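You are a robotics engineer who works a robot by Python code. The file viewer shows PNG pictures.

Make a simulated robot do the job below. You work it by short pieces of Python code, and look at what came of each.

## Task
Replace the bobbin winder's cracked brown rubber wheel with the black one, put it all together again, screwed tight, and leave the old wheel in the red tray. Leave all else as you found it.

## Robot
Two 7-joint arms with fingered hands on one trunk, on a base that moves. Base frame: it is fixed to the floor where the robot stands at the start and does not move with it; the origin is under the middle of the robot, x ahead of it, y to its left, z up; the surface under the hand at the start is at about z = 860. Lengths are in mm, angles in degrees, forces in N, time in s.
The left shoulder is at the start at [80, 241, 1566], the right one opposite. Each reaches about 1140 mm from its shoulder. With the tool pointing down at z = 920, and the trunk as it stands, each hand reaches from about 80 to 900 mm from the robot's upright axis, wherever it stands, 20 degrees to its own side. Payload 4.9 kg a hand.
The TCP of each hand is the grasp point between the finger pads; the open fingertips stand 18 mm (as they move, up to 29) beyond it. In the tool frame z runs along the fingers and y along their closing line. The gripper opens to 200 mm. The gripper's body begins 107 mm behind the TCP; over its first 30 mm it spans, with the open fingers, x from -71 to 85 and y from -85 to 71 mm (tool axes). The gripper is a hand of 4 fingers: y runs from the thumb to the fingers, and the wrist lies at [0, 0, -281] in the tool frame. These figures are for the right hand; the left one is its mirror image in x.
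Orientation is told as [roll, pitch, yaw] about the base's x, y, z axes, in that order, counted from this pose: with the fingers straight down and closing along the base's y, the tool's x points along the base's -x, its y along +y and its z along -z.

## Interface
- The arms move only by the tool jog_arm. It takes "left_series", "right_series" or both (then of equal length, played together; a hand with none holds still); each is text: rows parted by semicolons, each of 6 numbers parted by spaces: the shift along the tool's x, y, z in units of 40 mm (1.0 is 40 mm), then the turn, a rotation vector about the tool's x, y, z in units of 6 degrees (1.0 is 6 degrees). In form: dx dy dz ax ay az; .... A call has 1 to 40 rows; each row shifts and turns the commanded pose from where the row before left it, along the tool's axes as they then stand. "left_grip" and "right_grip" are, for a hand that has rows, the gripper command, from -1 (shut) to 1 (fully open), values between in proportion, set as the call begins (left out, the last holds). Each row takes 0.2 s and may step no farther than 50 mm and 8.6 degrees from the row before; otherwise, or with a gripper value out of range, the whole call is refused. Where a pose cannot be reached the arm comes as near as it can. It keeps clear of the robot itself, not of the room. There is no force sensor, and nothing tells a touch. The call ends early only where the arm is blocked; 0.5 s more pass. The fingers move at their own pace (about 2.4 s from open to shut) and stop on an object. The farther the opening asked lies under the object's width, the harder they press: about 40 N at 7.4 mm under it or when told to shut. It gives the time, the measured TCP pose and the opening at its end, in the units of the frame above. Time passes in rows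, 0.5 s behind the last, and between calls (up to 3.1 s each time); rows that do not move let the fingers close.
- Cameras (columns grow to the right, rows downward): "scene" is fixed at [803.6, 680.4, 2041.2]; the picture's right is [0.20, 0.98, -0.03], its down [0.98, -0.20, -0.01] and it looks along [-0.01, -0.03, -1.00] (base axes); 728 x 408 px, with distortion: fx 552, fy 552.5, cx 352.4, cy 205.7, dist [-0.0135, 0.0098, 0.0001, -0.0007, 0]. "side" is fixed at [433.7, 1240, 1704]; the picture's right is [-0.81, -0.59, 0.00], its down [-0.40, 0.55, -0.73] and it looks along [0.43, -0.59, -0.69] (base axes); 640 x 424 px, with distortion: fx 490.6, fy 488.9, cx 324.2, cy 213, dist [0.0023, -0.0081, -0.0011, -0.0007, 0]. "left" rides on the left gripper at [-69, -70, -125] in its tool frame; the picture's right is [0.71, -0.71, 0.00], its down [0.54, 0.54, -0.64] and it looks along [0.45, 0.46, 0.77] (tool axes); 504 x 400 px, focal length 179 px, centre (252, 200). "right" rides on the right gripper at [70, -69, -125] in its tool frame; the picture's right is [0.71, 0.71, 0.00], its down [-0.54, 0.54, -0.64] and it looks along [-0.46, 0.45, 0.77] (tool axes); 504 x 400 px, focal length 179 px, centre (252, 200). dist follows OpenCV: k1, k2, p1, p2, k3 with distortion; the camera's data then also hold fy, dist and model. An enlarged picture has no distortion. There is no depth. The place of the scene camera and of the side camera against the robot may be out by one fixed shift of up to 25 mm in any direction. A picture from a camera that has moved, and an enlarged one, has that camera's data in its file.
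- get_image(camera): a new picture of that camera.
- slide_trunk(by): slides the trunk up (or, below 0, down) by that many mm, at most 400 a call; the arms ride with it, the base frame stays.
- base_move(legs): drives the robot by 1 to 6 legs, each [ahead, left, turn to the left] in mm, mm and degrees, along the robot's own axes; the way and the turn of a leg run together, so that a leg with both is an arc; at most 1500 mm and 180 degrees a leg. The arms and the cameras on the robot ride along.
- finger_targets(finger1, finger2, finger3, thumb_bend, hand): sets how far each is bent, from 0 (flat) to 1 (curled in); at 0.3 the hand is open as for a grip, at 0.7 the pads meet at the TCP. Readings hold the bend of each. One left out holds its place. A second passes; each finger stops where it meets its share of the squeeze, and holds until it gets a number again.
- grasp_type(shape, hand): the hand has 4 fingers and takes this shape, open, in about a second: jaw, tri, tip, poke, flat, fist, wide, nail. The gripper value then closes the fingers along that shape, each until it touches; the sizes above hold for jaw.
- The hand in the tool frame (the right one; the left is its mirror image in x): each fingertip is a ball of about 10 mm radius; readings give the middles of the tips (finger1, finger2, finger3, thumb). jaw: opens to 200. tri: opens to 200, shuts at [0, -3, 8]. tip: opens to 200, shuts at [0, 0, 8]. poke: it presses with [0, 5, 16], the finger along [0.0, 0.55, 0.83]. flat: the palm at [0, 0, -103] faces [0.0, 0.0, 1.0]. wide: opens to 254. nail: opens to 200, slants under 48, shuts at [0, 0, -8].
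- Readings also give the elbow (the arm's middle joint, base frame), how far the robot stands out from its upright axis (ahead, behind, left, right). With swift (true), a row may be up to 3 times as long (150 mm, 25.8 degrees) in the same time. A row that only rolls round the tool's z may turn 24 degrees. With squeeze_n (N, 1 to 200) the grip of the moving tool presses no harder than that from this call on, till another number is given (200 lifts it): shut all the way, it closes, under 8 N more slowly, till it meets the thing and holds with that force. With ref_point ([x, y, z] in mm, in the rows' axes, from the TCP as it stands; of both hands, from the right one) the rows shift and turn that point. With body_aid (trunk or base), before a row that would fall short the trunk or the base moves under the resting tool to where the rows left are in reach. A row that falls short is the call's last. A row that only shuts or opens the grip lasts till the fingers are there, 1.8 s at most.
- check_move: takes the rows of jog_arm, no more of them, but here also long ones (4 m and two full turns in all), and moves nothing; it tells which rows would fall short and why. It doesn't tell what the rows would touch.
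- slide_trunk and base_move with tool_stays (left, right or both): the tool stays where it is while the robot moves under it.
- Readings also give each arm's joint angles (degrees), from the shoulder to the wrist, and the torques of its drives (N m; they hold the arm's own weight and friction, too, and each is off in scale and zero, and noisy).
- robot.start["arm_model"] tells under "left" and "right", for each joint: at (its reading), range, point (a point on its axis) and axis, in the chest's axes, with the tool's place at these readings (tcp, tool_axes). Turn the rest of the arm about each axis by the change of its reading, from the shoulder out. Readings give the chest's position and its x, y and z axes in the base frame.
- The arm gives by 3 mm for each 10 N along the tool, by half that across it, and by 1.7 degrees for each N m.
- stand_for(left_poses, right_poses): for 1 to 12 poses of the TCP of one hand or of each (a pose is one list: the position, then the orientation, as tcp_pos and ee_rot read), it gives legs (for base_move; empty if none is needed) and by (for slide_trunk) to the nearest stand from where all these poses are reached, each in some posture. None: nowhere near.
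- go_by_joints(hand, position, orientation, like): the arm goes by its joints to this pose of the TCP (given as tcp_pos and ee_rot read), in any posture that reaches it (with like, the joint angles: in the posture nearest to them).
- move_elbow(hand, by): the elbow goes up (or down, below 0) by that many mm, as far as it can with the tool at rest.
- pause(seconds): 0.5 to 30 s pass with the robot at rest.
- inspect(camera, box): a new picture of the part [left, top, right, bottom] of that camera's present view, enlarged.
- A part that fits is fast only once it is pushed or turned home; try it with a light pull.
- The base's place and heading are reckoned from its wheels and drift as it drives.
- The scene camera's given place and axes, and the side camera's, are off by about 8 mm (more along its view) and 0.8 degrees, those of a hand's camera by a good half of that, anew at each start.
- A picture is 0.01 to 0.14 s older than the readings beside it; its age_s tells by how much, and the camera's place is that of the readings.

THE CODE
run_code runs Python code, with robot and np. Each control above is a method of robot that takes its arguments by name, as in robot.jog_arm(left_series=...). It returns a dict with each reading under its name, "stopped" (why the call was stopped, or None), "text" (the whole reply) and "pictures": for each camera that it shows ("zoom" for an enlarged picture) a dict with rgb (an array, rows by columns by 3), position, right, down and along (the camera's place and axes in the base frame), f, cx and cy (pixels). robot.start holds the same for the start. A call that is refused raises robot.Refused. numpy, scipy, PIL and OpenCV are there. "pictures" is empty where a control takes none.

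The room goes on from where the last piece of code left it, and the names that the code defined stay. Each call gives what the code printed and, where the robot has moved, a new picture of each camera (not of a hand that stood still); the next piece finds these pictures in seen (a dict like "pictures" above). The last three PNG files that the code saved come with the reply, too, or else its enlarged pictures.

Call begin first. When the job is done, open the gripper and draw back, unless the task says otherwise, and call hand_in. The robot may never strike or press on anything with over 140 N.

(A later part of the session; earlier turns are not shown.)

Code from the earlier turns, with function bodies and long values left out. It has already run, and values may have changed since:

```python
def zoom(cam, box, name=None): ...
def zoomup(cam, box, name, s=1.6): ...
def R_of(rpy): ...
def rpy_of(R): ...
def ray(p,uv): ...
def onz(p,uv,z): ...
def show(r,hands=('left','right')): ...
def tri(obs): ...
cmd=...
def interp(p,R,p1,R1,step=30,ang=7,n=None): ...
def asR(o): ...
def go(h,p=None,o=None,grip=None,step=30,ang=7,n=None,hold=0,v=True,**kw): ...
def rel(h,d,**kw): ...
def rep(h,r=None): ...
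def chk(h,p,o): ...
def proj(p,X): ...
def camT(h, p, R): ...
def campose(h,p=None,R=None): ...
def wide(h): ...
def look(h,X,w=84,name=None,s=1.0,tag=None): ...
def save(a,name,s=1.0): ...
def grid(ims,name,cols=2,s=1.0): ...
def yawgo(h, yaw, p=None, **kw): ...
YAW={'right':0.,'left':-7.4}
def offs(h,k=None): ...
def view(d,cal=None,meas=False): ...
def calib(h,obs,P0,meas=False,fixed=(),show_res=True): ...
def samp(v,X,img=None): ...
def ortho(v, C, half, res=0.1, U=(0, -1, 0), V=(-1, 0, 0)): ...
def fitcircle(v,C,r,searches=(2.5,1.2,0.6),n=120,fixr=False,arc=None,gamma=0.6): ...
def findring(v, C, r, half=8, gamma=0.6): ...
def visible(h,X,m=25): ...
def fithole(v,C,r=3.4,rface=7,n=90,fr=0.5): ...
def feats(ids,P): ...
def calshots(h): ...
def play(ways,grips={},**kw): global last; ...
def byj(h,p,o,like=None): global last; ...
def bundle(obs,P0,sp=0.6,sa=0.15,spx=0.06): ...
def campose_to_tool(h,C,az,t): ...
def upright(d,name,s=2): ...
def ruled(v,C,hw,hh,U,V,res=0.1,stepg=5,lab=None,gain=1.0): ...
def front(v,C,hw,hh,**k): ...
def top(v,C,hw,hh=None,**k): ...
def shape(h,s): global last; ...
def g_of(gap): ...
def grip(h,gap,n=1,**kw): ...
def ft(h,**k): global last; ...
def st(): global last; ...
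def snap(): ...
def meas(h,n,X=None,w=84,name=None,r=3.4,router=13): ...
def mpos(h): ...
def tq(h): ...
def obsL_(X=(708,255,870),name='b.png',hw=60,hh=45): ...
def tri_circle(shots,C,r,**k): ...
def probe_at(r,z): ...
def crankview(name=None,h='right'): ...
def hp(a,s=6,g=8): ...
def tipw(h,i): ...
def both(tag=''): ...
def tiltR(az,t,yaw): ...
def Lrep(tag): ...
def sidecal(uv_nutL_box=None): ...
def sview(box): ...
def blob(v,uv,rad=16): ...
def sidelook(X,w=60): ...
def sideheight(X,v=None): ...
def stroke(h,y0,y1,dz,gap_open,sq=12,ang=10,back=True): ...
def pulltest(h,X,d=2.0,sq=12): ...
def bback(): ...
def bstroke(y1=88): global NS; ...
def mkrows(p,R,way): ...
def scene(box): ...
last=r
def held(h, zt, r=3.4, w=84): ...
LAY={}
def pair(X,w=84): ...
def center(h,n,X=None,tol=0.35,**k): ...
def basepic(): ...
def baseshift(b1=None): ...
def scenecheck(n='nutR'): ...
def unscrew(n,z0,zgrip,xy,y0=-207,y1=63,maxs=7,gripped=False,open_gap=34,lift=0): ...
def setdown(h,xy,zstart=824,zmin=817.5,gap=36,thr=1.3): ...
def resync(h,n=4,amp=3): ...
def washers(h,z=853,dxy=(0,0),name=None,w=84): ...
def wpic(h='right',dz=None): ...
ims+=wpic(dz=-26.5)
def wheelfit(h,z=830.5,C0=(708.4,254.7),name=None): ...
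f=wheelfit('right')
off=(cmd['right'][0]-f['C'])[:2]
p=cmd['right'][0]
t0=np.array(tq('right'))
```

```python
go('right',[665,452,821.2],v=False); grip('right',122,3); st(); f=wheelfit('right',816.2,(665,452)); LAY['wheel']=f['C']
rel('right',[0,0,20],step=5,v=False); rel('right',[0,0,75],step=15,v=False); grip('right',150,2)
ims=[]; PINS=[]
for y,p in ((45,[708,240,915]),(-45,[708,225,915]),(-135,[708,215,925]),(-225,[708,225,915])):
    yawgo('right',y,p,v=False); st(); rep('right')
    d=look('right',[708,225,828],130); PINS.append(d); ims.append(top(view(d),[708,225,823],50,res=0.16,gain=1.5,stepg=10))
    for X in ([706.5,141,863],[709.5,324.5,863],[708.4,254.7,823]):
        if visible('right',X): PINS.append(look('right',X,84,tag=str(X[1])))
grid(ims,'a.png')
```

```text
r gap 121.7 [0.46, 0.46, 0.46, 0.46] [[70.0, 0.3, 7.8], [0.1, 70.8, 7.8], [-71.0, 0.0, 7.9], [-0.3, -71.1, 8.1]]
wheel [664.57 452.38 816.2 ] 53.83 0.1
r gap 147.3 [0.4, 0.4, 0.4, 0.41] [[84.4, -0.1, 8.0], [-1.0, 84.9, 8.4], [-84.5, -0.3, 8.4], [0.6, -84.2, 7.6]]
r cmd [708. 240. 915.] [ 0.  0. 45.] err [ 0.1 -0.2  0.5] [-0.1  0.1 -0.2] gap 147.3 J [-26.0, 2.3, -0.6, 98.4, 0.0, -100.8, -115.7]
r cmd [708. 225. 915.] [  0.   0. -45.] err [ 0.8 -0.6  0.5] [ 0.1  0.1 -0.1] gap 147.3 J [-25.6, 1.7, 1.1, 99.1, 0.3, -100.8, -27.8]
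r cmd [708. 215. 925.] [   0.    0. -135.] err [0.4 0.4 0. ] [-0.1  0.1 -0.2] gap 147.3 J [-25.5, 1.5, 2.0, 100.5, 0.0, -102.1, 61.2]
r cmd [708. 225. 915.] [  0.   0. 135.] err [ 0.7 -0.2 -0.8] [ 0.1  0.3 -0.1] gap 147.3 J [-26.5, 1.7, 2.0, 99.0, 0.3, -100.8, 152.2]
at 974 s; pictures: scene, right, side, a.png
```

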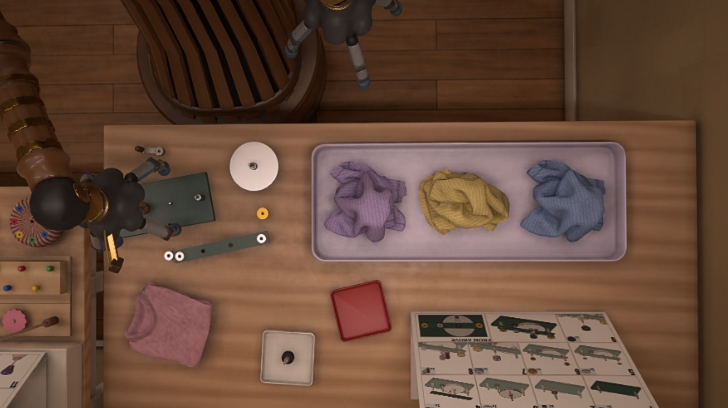

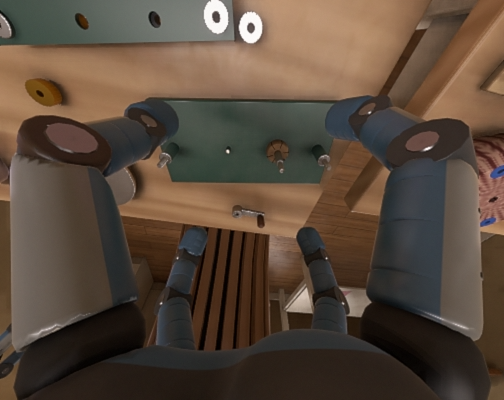

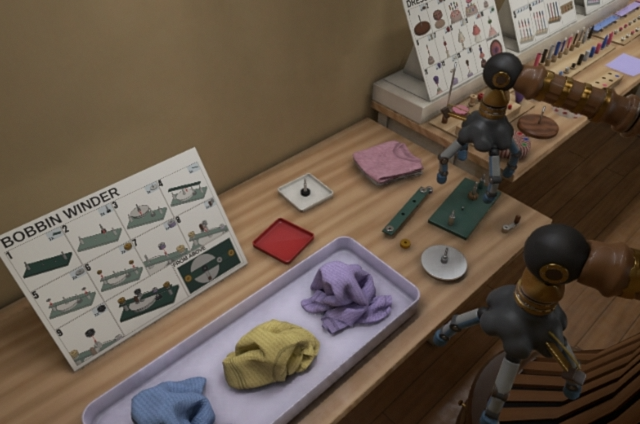

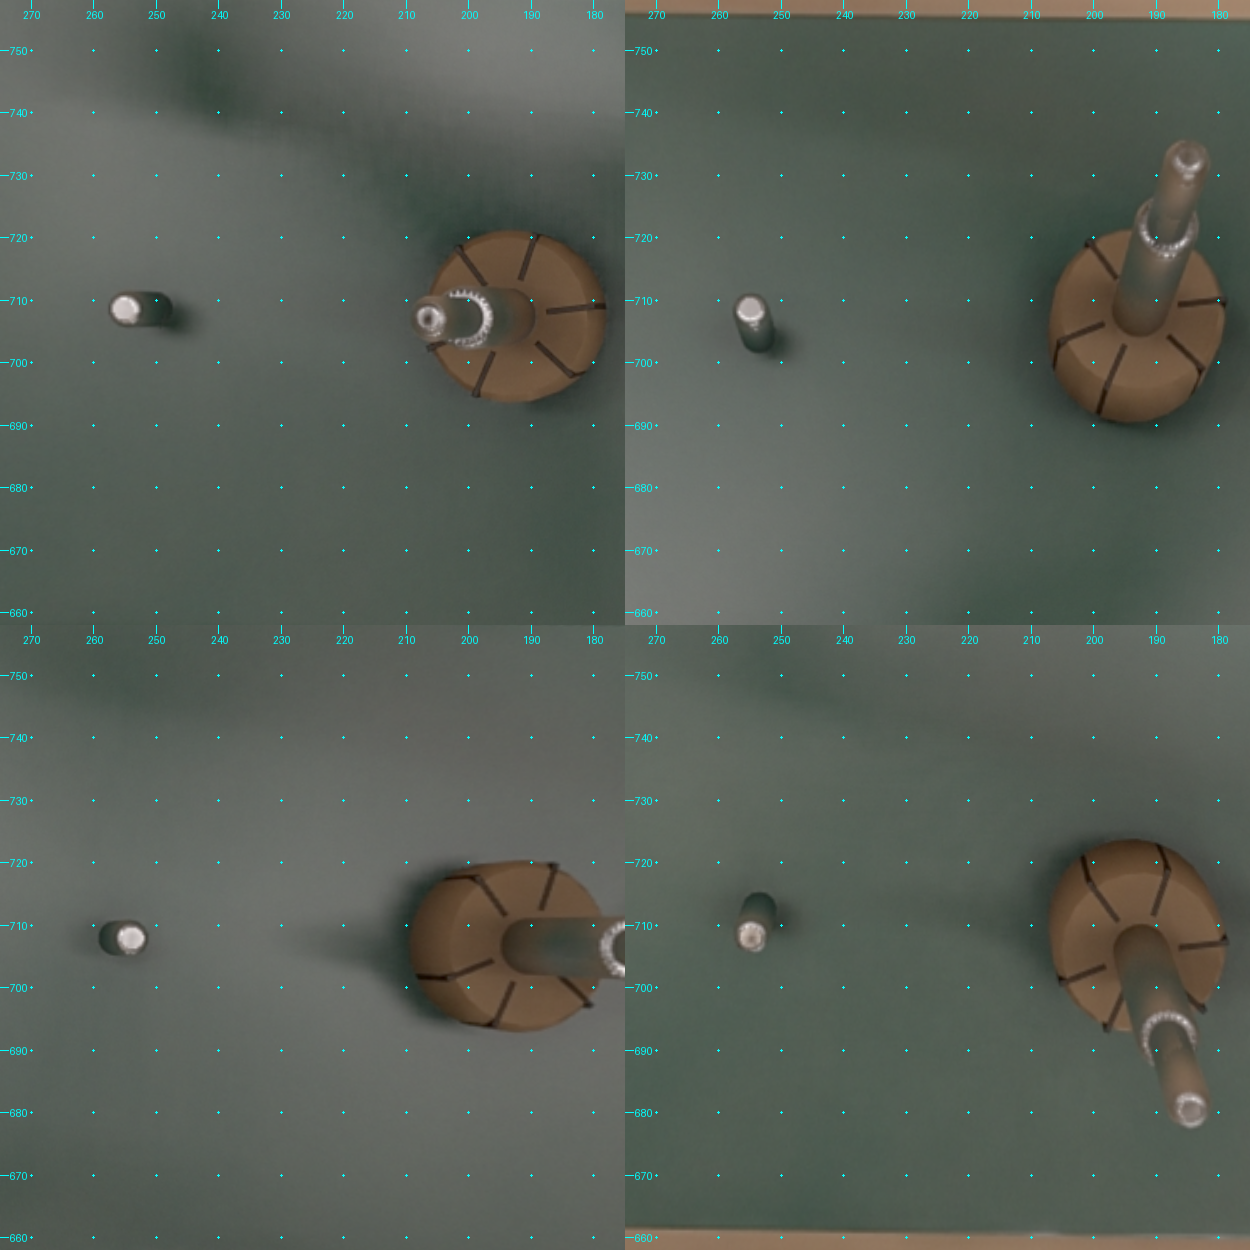

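```python
def tipfit(d,X,r=1.95):
    v=view(d); C=findring(v,X,r,half=3); return v,fitcircle(v,C,r,searches=(0.6,0.35),n=60)
for key,X,r in (('141.0',[706.5,141,863],2.1),('324.5',[709.5,324.5,863],2.1),('254.7',[708.4,254.7,823.5],1.85)):
    ob=[]
    for d in PINS:
        if d['tag'] and abs(float(d['tag'])-float(key))<0.01:
            v,f=tipfit(d,np.array(X,float),r)
            if f: ob.append((v,f['uv'])); print('  ',f['C'].round(2),round(f['r'],2),round(f['mad'],2))
    if len(ob)>1: print(key,tri(ob))
yawgo('right',-45,[650,90,985]); 
grip('left',0,6,squeeze_n=12); st(); st(); print(last['left_fingertips'],last['left_bend']); 
save(look('left',cmd['left'][0]-[0,0,8],84)['rgb'],'a.png')
for X in ([1102,440,850],[1102,440,920],[1030,622,850]):
    for y in (-45,-135): print(X,y,chk('left',X,[0,0,y]).split('\nleft fing')[0])
```

```text
[707.07 141.   863.  ] 2.0 0.01
   [703.18 144.28 863.  ] 2.2 0.09
   [706.21 140.86 863.  ] 2.02 0.03
   [707.08 141.47 863.  ] 1.99 0.03
141.0 (array([706.08, 141.03, 860.92]), [0.97, 2.34, 1.57, 0.53])
   [709.27 323.3  863.  ] 1.95 0.04
   [708.19 323.92 863.  ] 1.97 0.02
   [708.75 324.18 863.  ] 2.02 0.0
   [712.16 320.91 863.  ] 2.29 0.11
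324.5 (array([709.39, 324.4 , 860.51]), [1.07, 0.85, 0.63, 1.99])
   [708.44 254.6  823.5 ] 2.05 0.08
   [708.22 254.96 823.5 ] 1.85 0.05
   [707.74 254.24 823.5 ] 1.99 0.1
   [708.59 254.61 823.5 ] 2.04 0.09
254.7 (array([708.23, 254.62, 823.48]), [0.21, 0.35, 0.61, 0.32])
r cmd [650.  90. 985.] [  0.   0. -45.] err [ 0.5 -0.7  0.7] [ 0.1 -0.1  0.1] gap 147.3 J [-29.9, -7.3, 20.0, 117.8, 2.8, -110.8, -41.5]
l gap 21.3 [0.66, 0.66, 0.67, 0.65] [[-18.1, -0.2, 7.9], [-0.1, 19.1, 7.3], [18.1, 0.2, 8.0], [-0.4, -22.4, 8.2]]
[[-9.1, -0.3, 10.2], [0.4, 9.5, 9.8], [8.7, -0.6, 10.3], [-0.3, -11.0, 9.1]] [0.69, 0.68, 0.69, 0.7]
[1102, 440, 850] -45 left hand would fall short: row 1 (row 1: the arm is stretched; short by 63.0 mm and 11.0 degrees; the last pose is in reach with the trunk moved by -150.0 mm; with body_aid the robot looks for a place from which the rows are in reach)
[1102, 440, 850] -135 left hand would fall short: row 1 (row 1: the arm is stretched; short by 64.0 mm and 3.0 degrees; the last pose is in reach with the trunk moved by -150.0 mm; with body_aid the robot looks for a place from which the rows are in reach)
[1102, 440, 920] -45 left hand would fall short: row 1 (row 1: the arm is stretched; short by 24.0 mm and 4.0 degrees; the last pose is in reach with the trunk moved by -50.0 mm; with body_aid the robot looks for a place from which the rows are in reach)
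[1102, 440, 920] -135 left hand would fall short: row 1 (row 1: the arm is stretched; short by 24.0 mm and 1.0 degrees; the last pose is in reach with the trunk moved by -50.0 mm; with body_aid the robot looks for a place from which the rows are in reach)
[1030, 622, 850] -45 every row is in reach
[1030, 622, 850] -135 every row is in reach
at 987 s; pictures: scene, right, left, side, a.png
```

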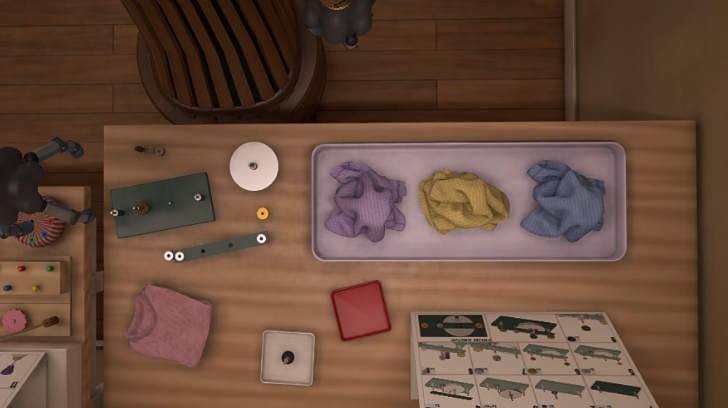

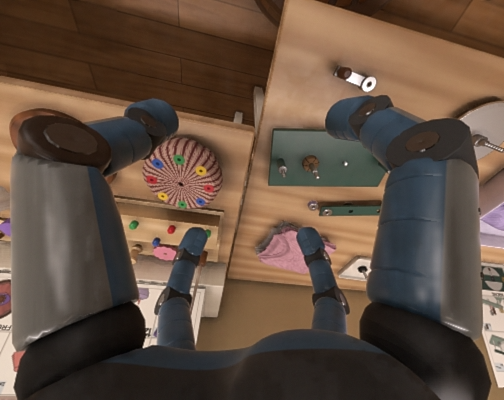

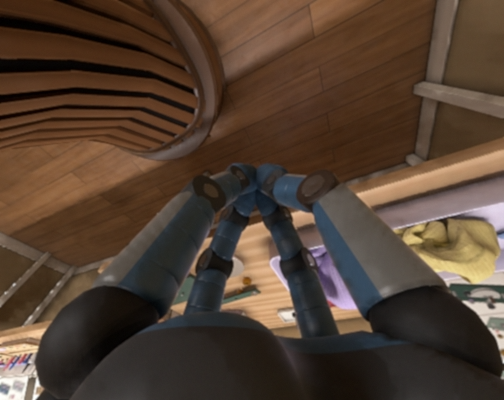

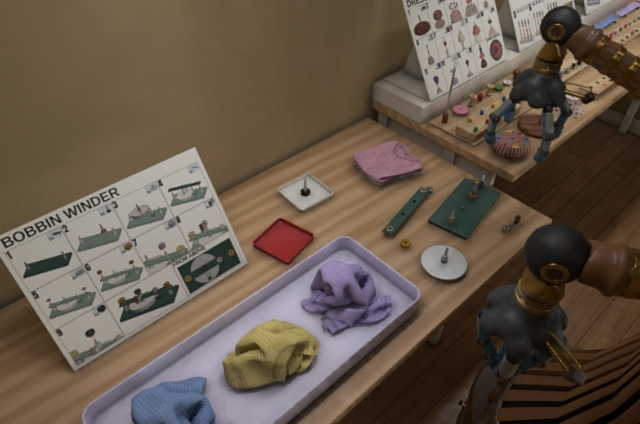

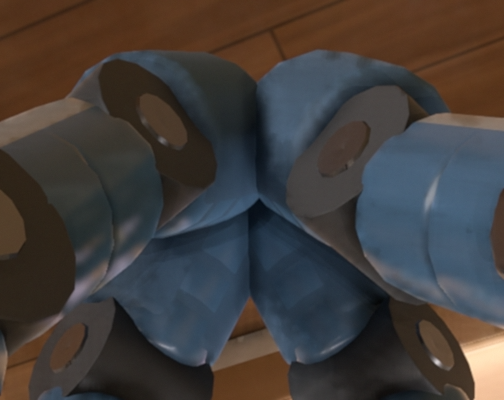

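```python
go('right',[620,-40,1010],v=False); rep('right')
grip('left',26,3)
yawgo('left',-135,[560,560,960],v=False); yawgo('left',-45,[707.3,192.9,940],step=25); print(last['left_elbow'])
resync('left',4); go('left',[707.3,192.9,900],step=10); st()
OLD=np.array([707.3,192.9,826.5])
d=look('left',OLD+[0,0,10],100); save(top(view(d),OLD,35,res=0.1,gain=1.5),'a.png'); save(sidelook([707,193,850],60)['rgb'],'b.png',1.5)
```

```text
r cmd [ 620.  -40. 1010.] [  0.   0. -45.] err [-0.2 -0.5  0.6] [0.1 0.  0.1] gap 147.3 J [-21.9, -8.3, 30.6, 121.6, 4.9, -114.3, -58.8]
l gap 25.9 [0.65, 0.65, 0.65, 0.65] [[-22.9, 0.2, 7.7], [0.2, 23.0, 7.3], [22.7, 0.8, 8.1], [-0.3, -22.5, 8.4]]
l cmd [707.3 192.9 940. ] [ -0.  -0. -45.] err [-0.2  1.3 -0. ] [ 0.1 -0.3  0.2] gap 25.9 J [1.1, 13.1, -45.1, 92.9, 9.2, -101.8, 97.7]
[447.5, 517.6, 1176.6]
resync [ 0.56  1.21 -0.06] [0.57 1.07 0.8 ] rot [ 0.18 -0.18  0.1 ]
l cmd [707.3 192.9 900. ] [ -0.  -0. -45.] err [-1.6 -0.1 -0.9] [ 0.2 -0.1  0. ] gap 25.9 J [2.3, 13.0, -47.7, 87.6, 9.3, -96.2, 98.1]
at 1001 s; pictures: scene, right, left, side, a.png, b.png
```

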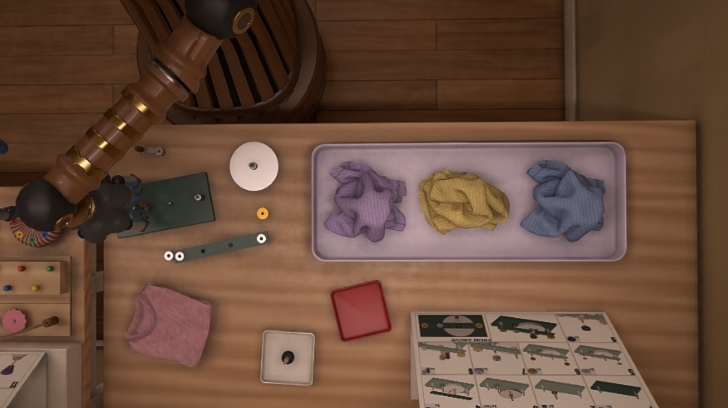

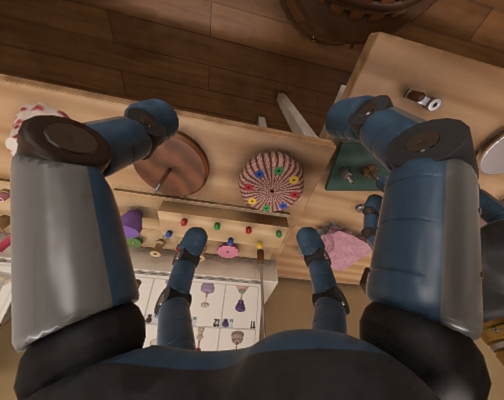

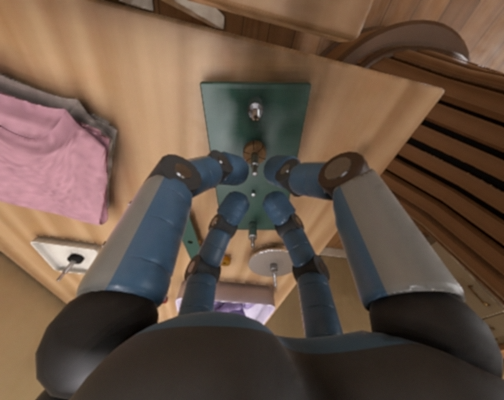

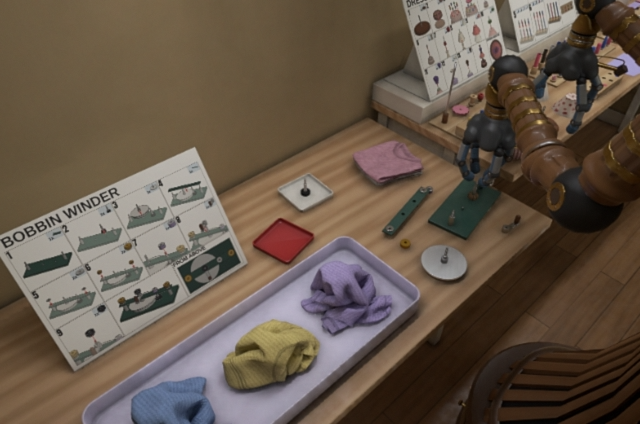

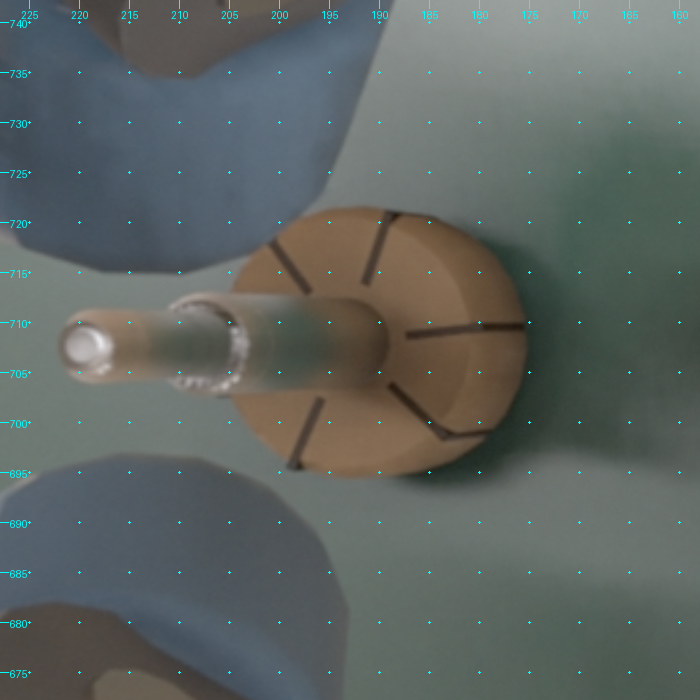

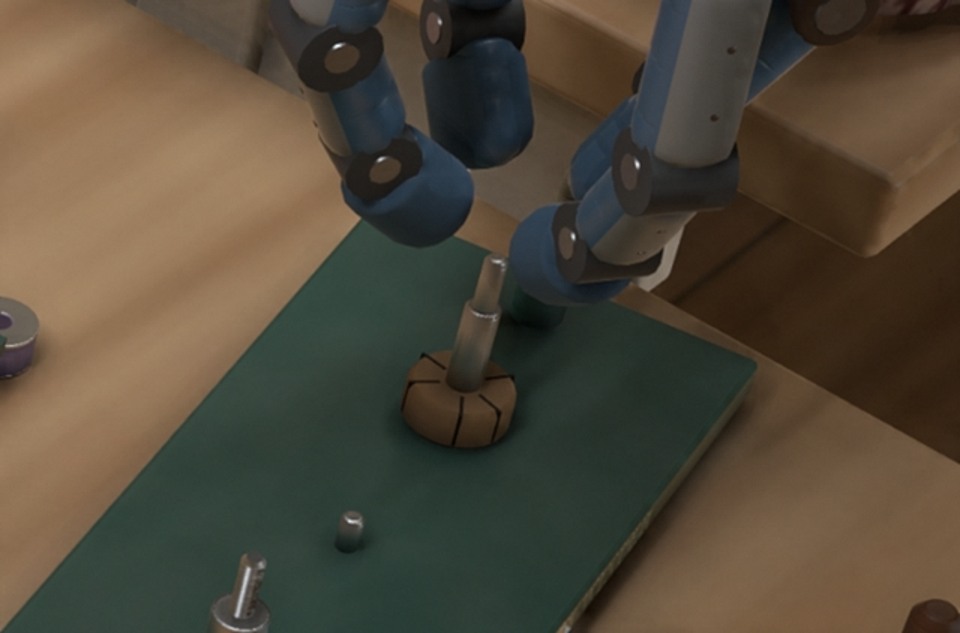

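```python
go('left',[707.9,193.4,851],step=6); st(); ims=[]
def lpair(X,w=84,sw=44):
    ims.append(look('left',X,w)['rgb']); ims.append(sidelook(X,sw)['rgb'])
lpair([707.3,193,842])
grip('left',0,4,squeeze_n=15); st(); rep('left'); print(last['left_fingertips']); lpair([707.3,193,842])
rel('left',[0,0,14],step=1.5); print(last['left_fingertips']); lpair([707.3,193,852])
grid(ims,'a.png')
```

```text
l cmd [707.9 193.4 851. ] [ -0.  -0. -45.] err [ 0.2 -3.6  0.9] [ 0.2 -0.1  0. ] gap 25.9 J [0.8, 13.4, -47.2, 80.4, 9.5, -89.4, 98.1]
l gap 1.8 [0.7, 0.69, 0.69, 0.7] [[-11.1, 0.1, 7.5], [-0.2, 12.8, 9.2], [12.0, 0.1, 9.2], [-0.5, -10.2, 8.6]]
l cmd [707.9 193.4 851. ] [ -0.  -0. -45.] err [-0.  -3.5  1. ] [ 0.2 -0.1  0. ] gap 1.8 J [0.9, 13.3, -47.2, 80.5, 9.5, -89.4, 98.0]
[[-11.1, 0.1, 7.5], [-0.2, 12.8, 9.2], [12.0, 0.1, 9.2], [-0.5, -10.2, 8.6]]
l cmd [707.9 193.4 865. ] [ -0.  -0. -45.] err [-0.  -1.3  0.1] [ 0.2 -0.1  0. ] gap 1.3 J [1.2, 13.1, -46.9, 82.7, 9.2, -91.6, 97.8]
[[-11.1, 0.1, 7.5], [-0.2, 11.9, 7.9], [12.0, 0.1, 9.2], [-0.5, -10.2, 8.6]]
at 1008 s; pictures: scene, left, side, a.png
```

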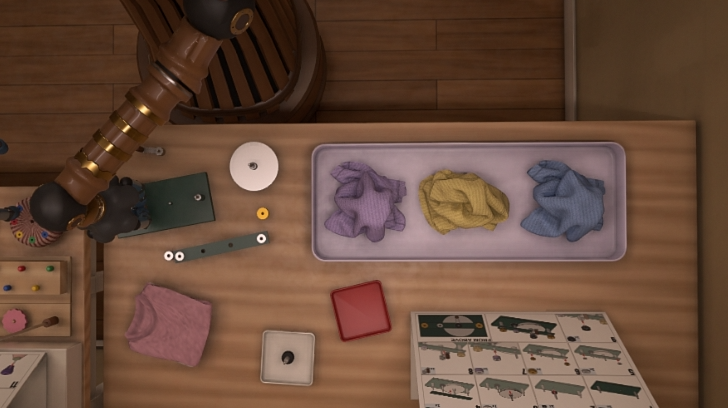

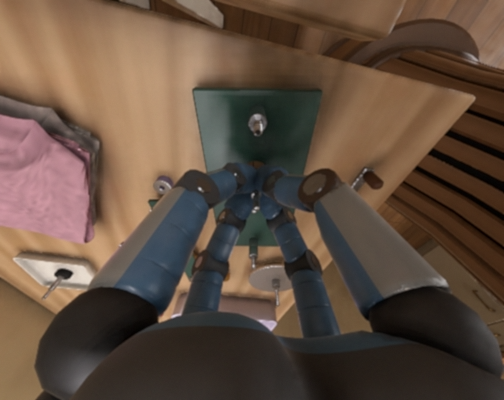

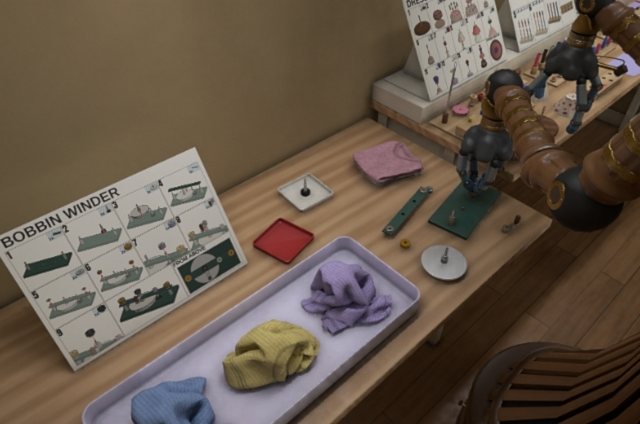

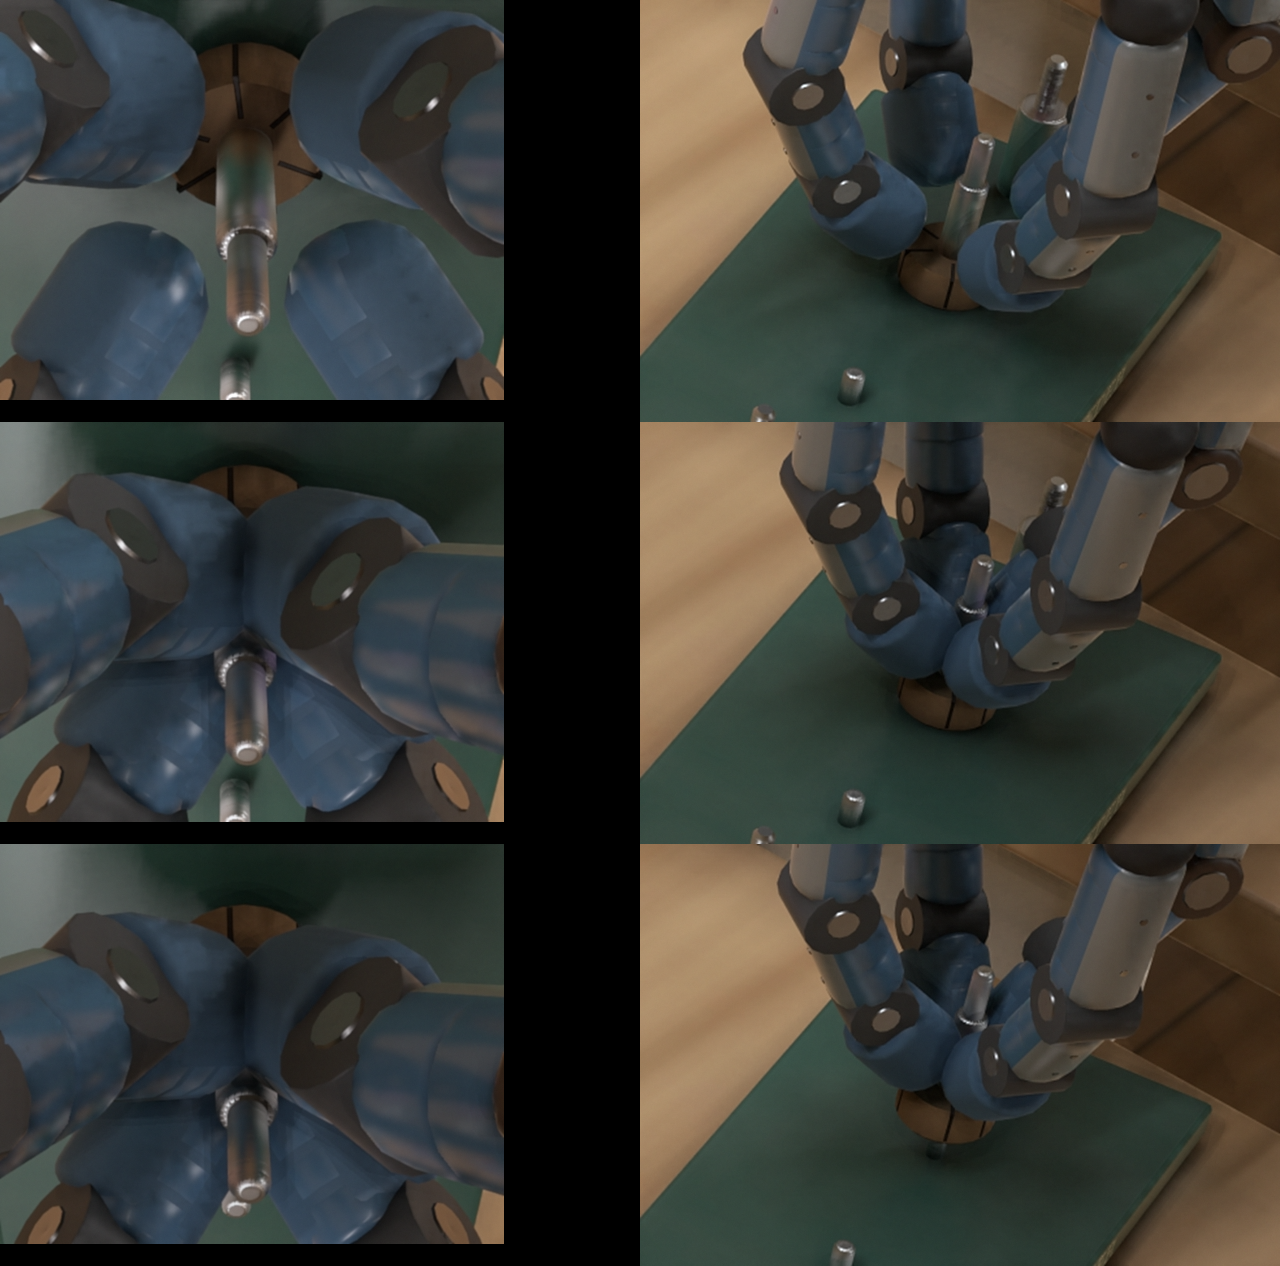

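```python
rel('left',[0,0,75],step=8,v=False)
v=scene([300,255,470,400]); save(ruled(v,[1060,620,805],150,130,(0,-1,0),(-1,0,0),res=0.4,stepg=20,gain=1.3),'a.png')
yawgo('left',-90,[850,420,945],step=20,v=False); print(chk('left',[1028,620,838],[0,0,-90]).split('\nleft fing')[0])
yawgo('left',-90,[1028,618,930],step=20); st()
d=look('left',[1028,620,805],200); save(top(view(d),[1028,620,805],90,res=0.25,stepg=20,gain=1.3),'b.png')
```

```text
every row is in reach
l cmd [1028.  618.  930.] [ -0.  -0. -90.] err [-0.5 -1.5  1.3] [0.1 0.1 0.3] gap 1.6 J [29.4, 38.7, -37.3, 53.9, 22.2, -86.6, 7.6]
at 1019 s; pictures: scene, left, side, a.png, b.png
```

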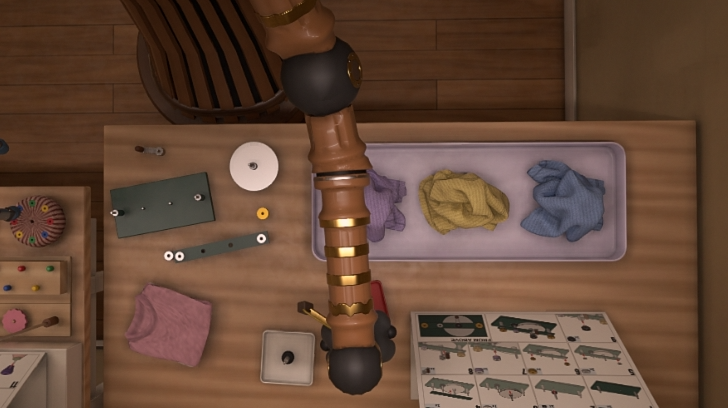

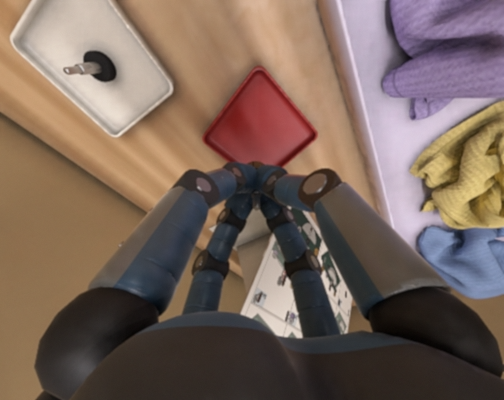

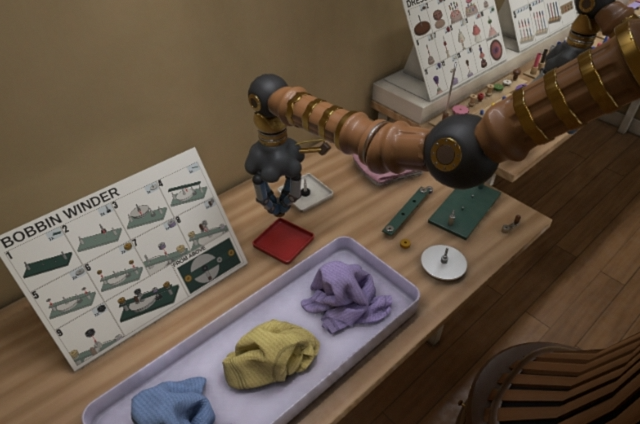

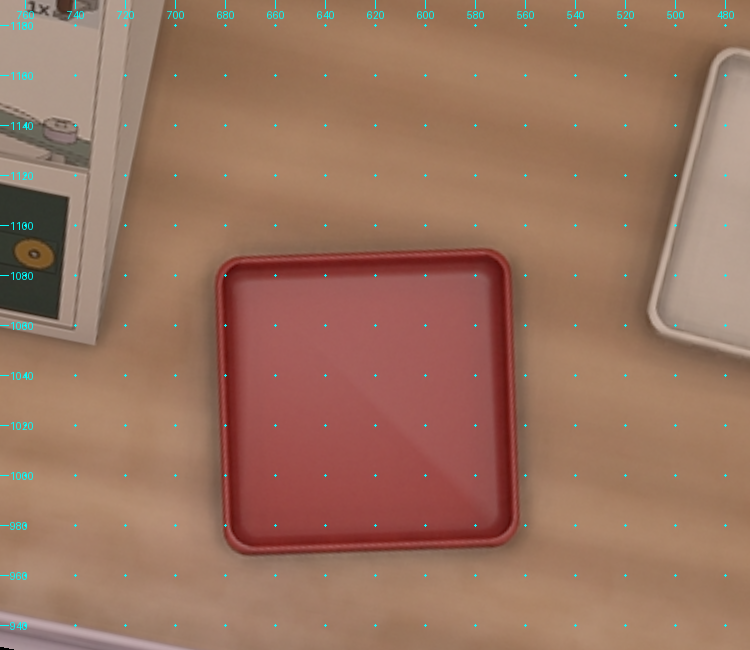

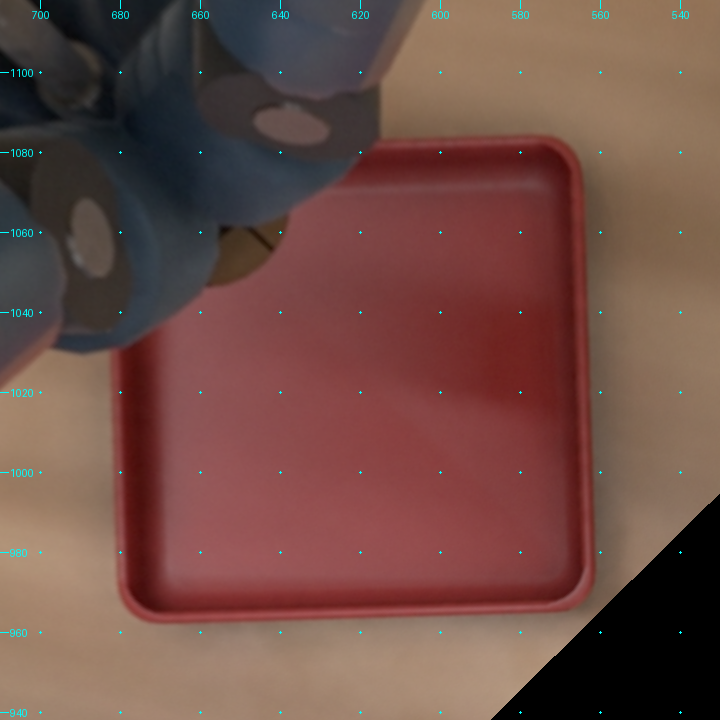

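```python
go('left',[1022,619,855],step=10); go('left',[1022,619,845],step=3); t0=np.array(tq('left')); z=845
def sidepic(X,w=44): return sidelook(X,w)['rgb']
ims=[sidepic([1022,619,825])]
while z>835:
    z-=1.25; go('left',[1022,619,z],v=False); t=np.array(tq('left')); print(z,mpos('left')[2],(t-t0).round(1),last['left_fingertips'][1])
    if (t0-t)[3]>1.2 and (t0-t)[1]>0.8: break
ims.append(sidepic([1022,619,825])); grid(ims,'a.png')
```

```text
l cmd [1022.  619.  855.] [ -0.  -0. -90.] err [ 0.3 -0.1 -0. ] [0.1 0.1 0.2] gap 1.1 J [24.9, 40.4, -35.9, 38.6, 23.2, -74.3, 5.1]
l cmd [1022.  619.  845.] [ -0.  -0. -90.] err [-1.4 -1.1  0.5] [0.1 0.1 0.3] gap 0.7 J [24.1, 40.9, -35.6, 35.9, 23.5, -72.4, 4.7]
843.75 844.1 [ 1.5 -1.  -0.6  0.1 -0.2 -0.2  0.2] [-0.2, 11.9, 7.9]
842.5 842.4 [ 0.8 -0.6  0.3  0.4 -0.1 -0.1  0.2] [-0.2, 11.9, 7.9]
841.25 842.7 [ 1.  -0.9 -0.1  0.3 -0.2 -0.2  0.1] [-0.2, 11.9, 7.9]
840.0 842.2 [ 0.6 -0.8  0.3 -0.1 -0.2 -0.1  0.1] [-0.2, 11.9, 7.9]
838.75 842.0 [ 1.1 -1.5 -0.6 -0.5 -0.1 -0.2  0.1] [-0.2, 11.9, 7.9]
837.5 841.6 [-0.2 -1.6  0.3 -1.6  0.2  0.1  0.1] [-0.2, 11.9, 7.9]
at 1027 s; pictures: scene, left, side, a.png
```

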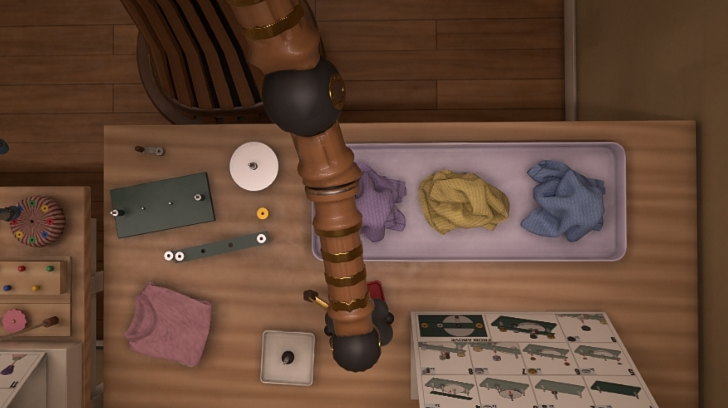

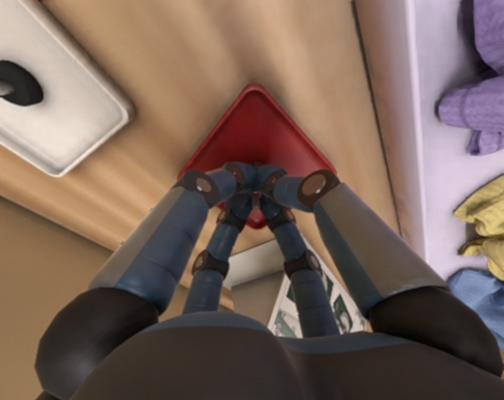

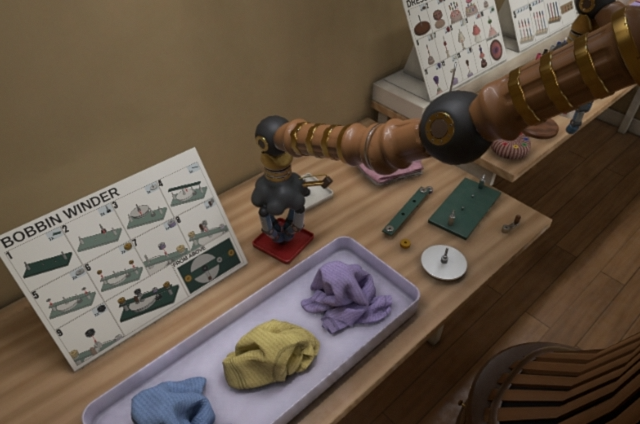

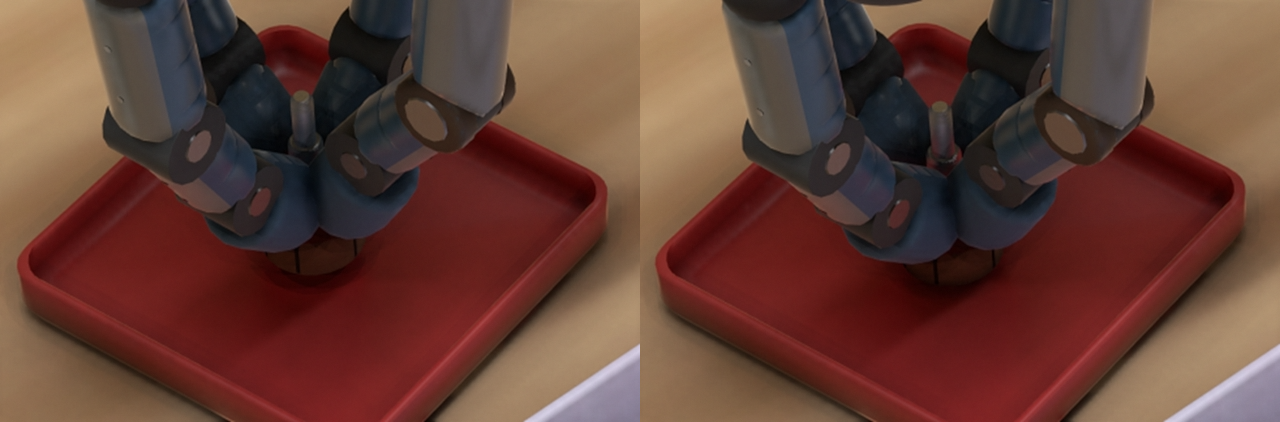

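```python
go('left',[1022,619,840.6],v=False); grip('left',28,2); st(); a=sidepic([1022,619,825]); rel('left',[0,0,50],step=6,v=False); rel('left',[0,0,45],v=False); st()
grid([a,sidepic([1022,619,825])],'a.png')
grip('right',40,4); print(chk('right',[450,-130,1010],[0,0,-45]))
go('right',[450,-130,1010]); print(last['right_elbow'],last['stands out'])
```

```text
l gap 28.4 [0.65, 0.65, 0.65, 0.64] [[-23.6, 0.7, 7.8], [-0.2, 23.9, 8.5], [24.2, -0.3, 7.8], [0.7, -23.8, 8.0]]
r gap 40.0 [0.62, 0.62, 0.62, 0.62] [[29.4, 0.2, 8.0], [0.4, 28.7, 7.6], [-29.4, -0.4, 7.5], [1.1, -30.3, 8.4]]
every row is in reach
right fingertips at the last pose, as now bent (base frame): [[429.0, -109.0, 1001.0], [471.0, -110.0, 1001.0], [471.0, -152.0, 1001.0], [429.0, -152.0, 1001.0]]
r cmd [ 450. -130. 1010.] [  0.   0. -45.] err [ 0.3  1.2 -0.7] [ 0.1 -0.1  0.1] gap 40.0 J [-14.2, -28.8, 39.1, 132.5, 18.9, -108.2, -67.4]
[75.9, 34.6, 1199.2] [843.0, 300.0, 463.0, 503.0]
at 1039 s; pictures: scene, right, left, side, a.png
```

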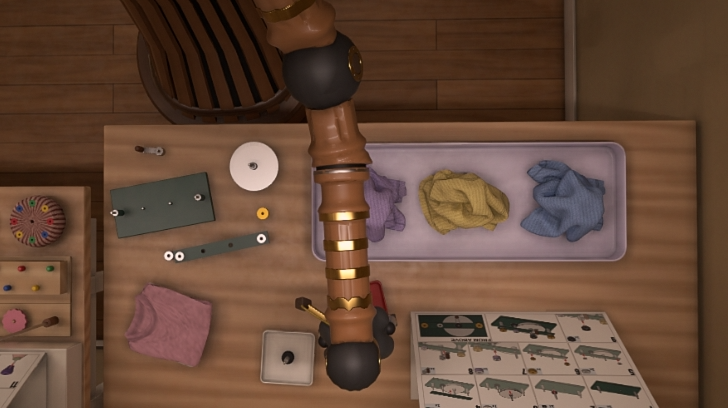

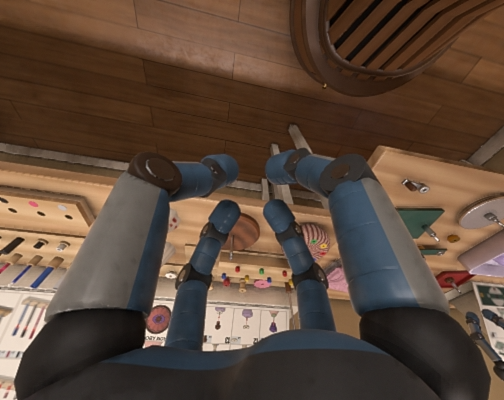

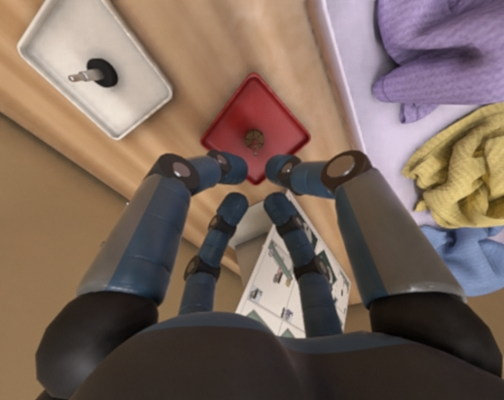

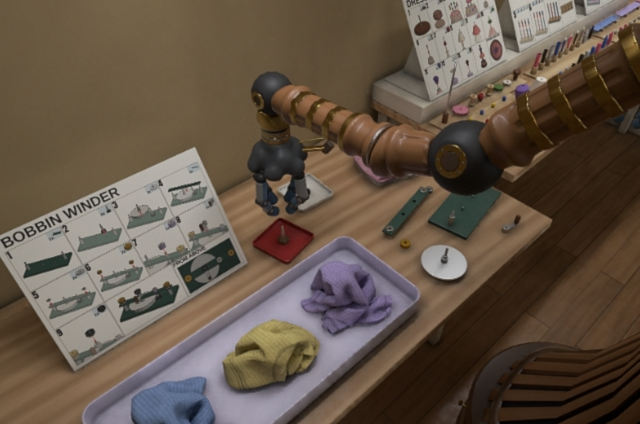

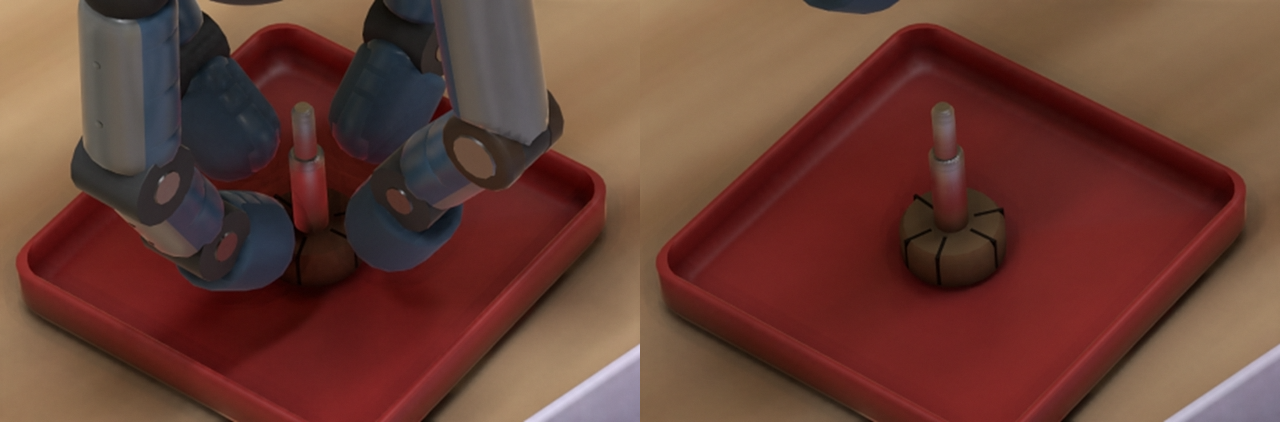

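```python
def slide(by,stays):
    global last
    r=robot.slide_trunk(by=by,tool_stays=stays); last=r; show(r); print(r['chest position'])
    for h in ('left','right'):
        if stays not in (h,'both'): cmd[h][0]=cmd[h][0]+[0,0,by]
        rep(h)
    assert not r['stopped']
slide(-190,'left')
print(chk('left',[1098,440,840],[0,0,-90]).split('\nleft fing')[0])
go('left',[1098,440,925],step=20); resync('left',4)
NEWS=[];ims=[]
for y in (-45,-135,-225,-90):
    yawgo('left',y,v=False); st(); d=look('left',[1098,440,830],100); NEWS.append(d); ims.append(top(view(d),[1098,440,816],40,res=0.16,gain=1.5,stepg=10))
grid(ims,'a.png')
```

```text
t 1042.1 stopped None
left [1019.4, 615.7, 937.6] [-0.1, 0.1, -89.8] gap 28.4 J [33.3, 41.8, -35.9, 77.5, 24.7, -111.4, 12.3] elb [623.7, 682.3, 1103.3]
right [449.0, -130.3, 820.3] [0.0, 0.0, -44.9] gap 40.0 J [-14.5, -28.9, 39.3, 132.5, 19.0, -108.2, -67.2] elb [79.5, 38.4, 1008.9]
[216.2, 334.6, 1416.2]
l cmd [1022.   619.   935.6] [ -0.  -0. -90.] err [-2.6 -3.3  2. ] [0.1 0.1 0.2] gap 28.4 J [33.3, 41.8, -35.9, 77.5, 24.7, -111.4, 12.3]
r cmd [ 450. -130.  820.] [  0.   0. -45.] err [-1.  -0.3  0.3] [0.  0.  0.1] gap 40.0 J [-14.5, -28.9, 39.3, 132.5, 19.0, -108.2, -67.2]
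every row is in reach
l cmd [1098.  440.  925.] [ -0.  -0. -90.] err [-0.1 -3.3  1.2] [0.1 0.1 0.2] gap 28.4 J [12.0, 53.3, -32.8, 52.5, 26.1, -99.8, 21.6]
resync [-0.62 -2.64  0.97] [0.85 0.53 0.43] rot [0.1  0.1  0.28]
at 1055 s; pictures: scene, right, left, side, a.png
```

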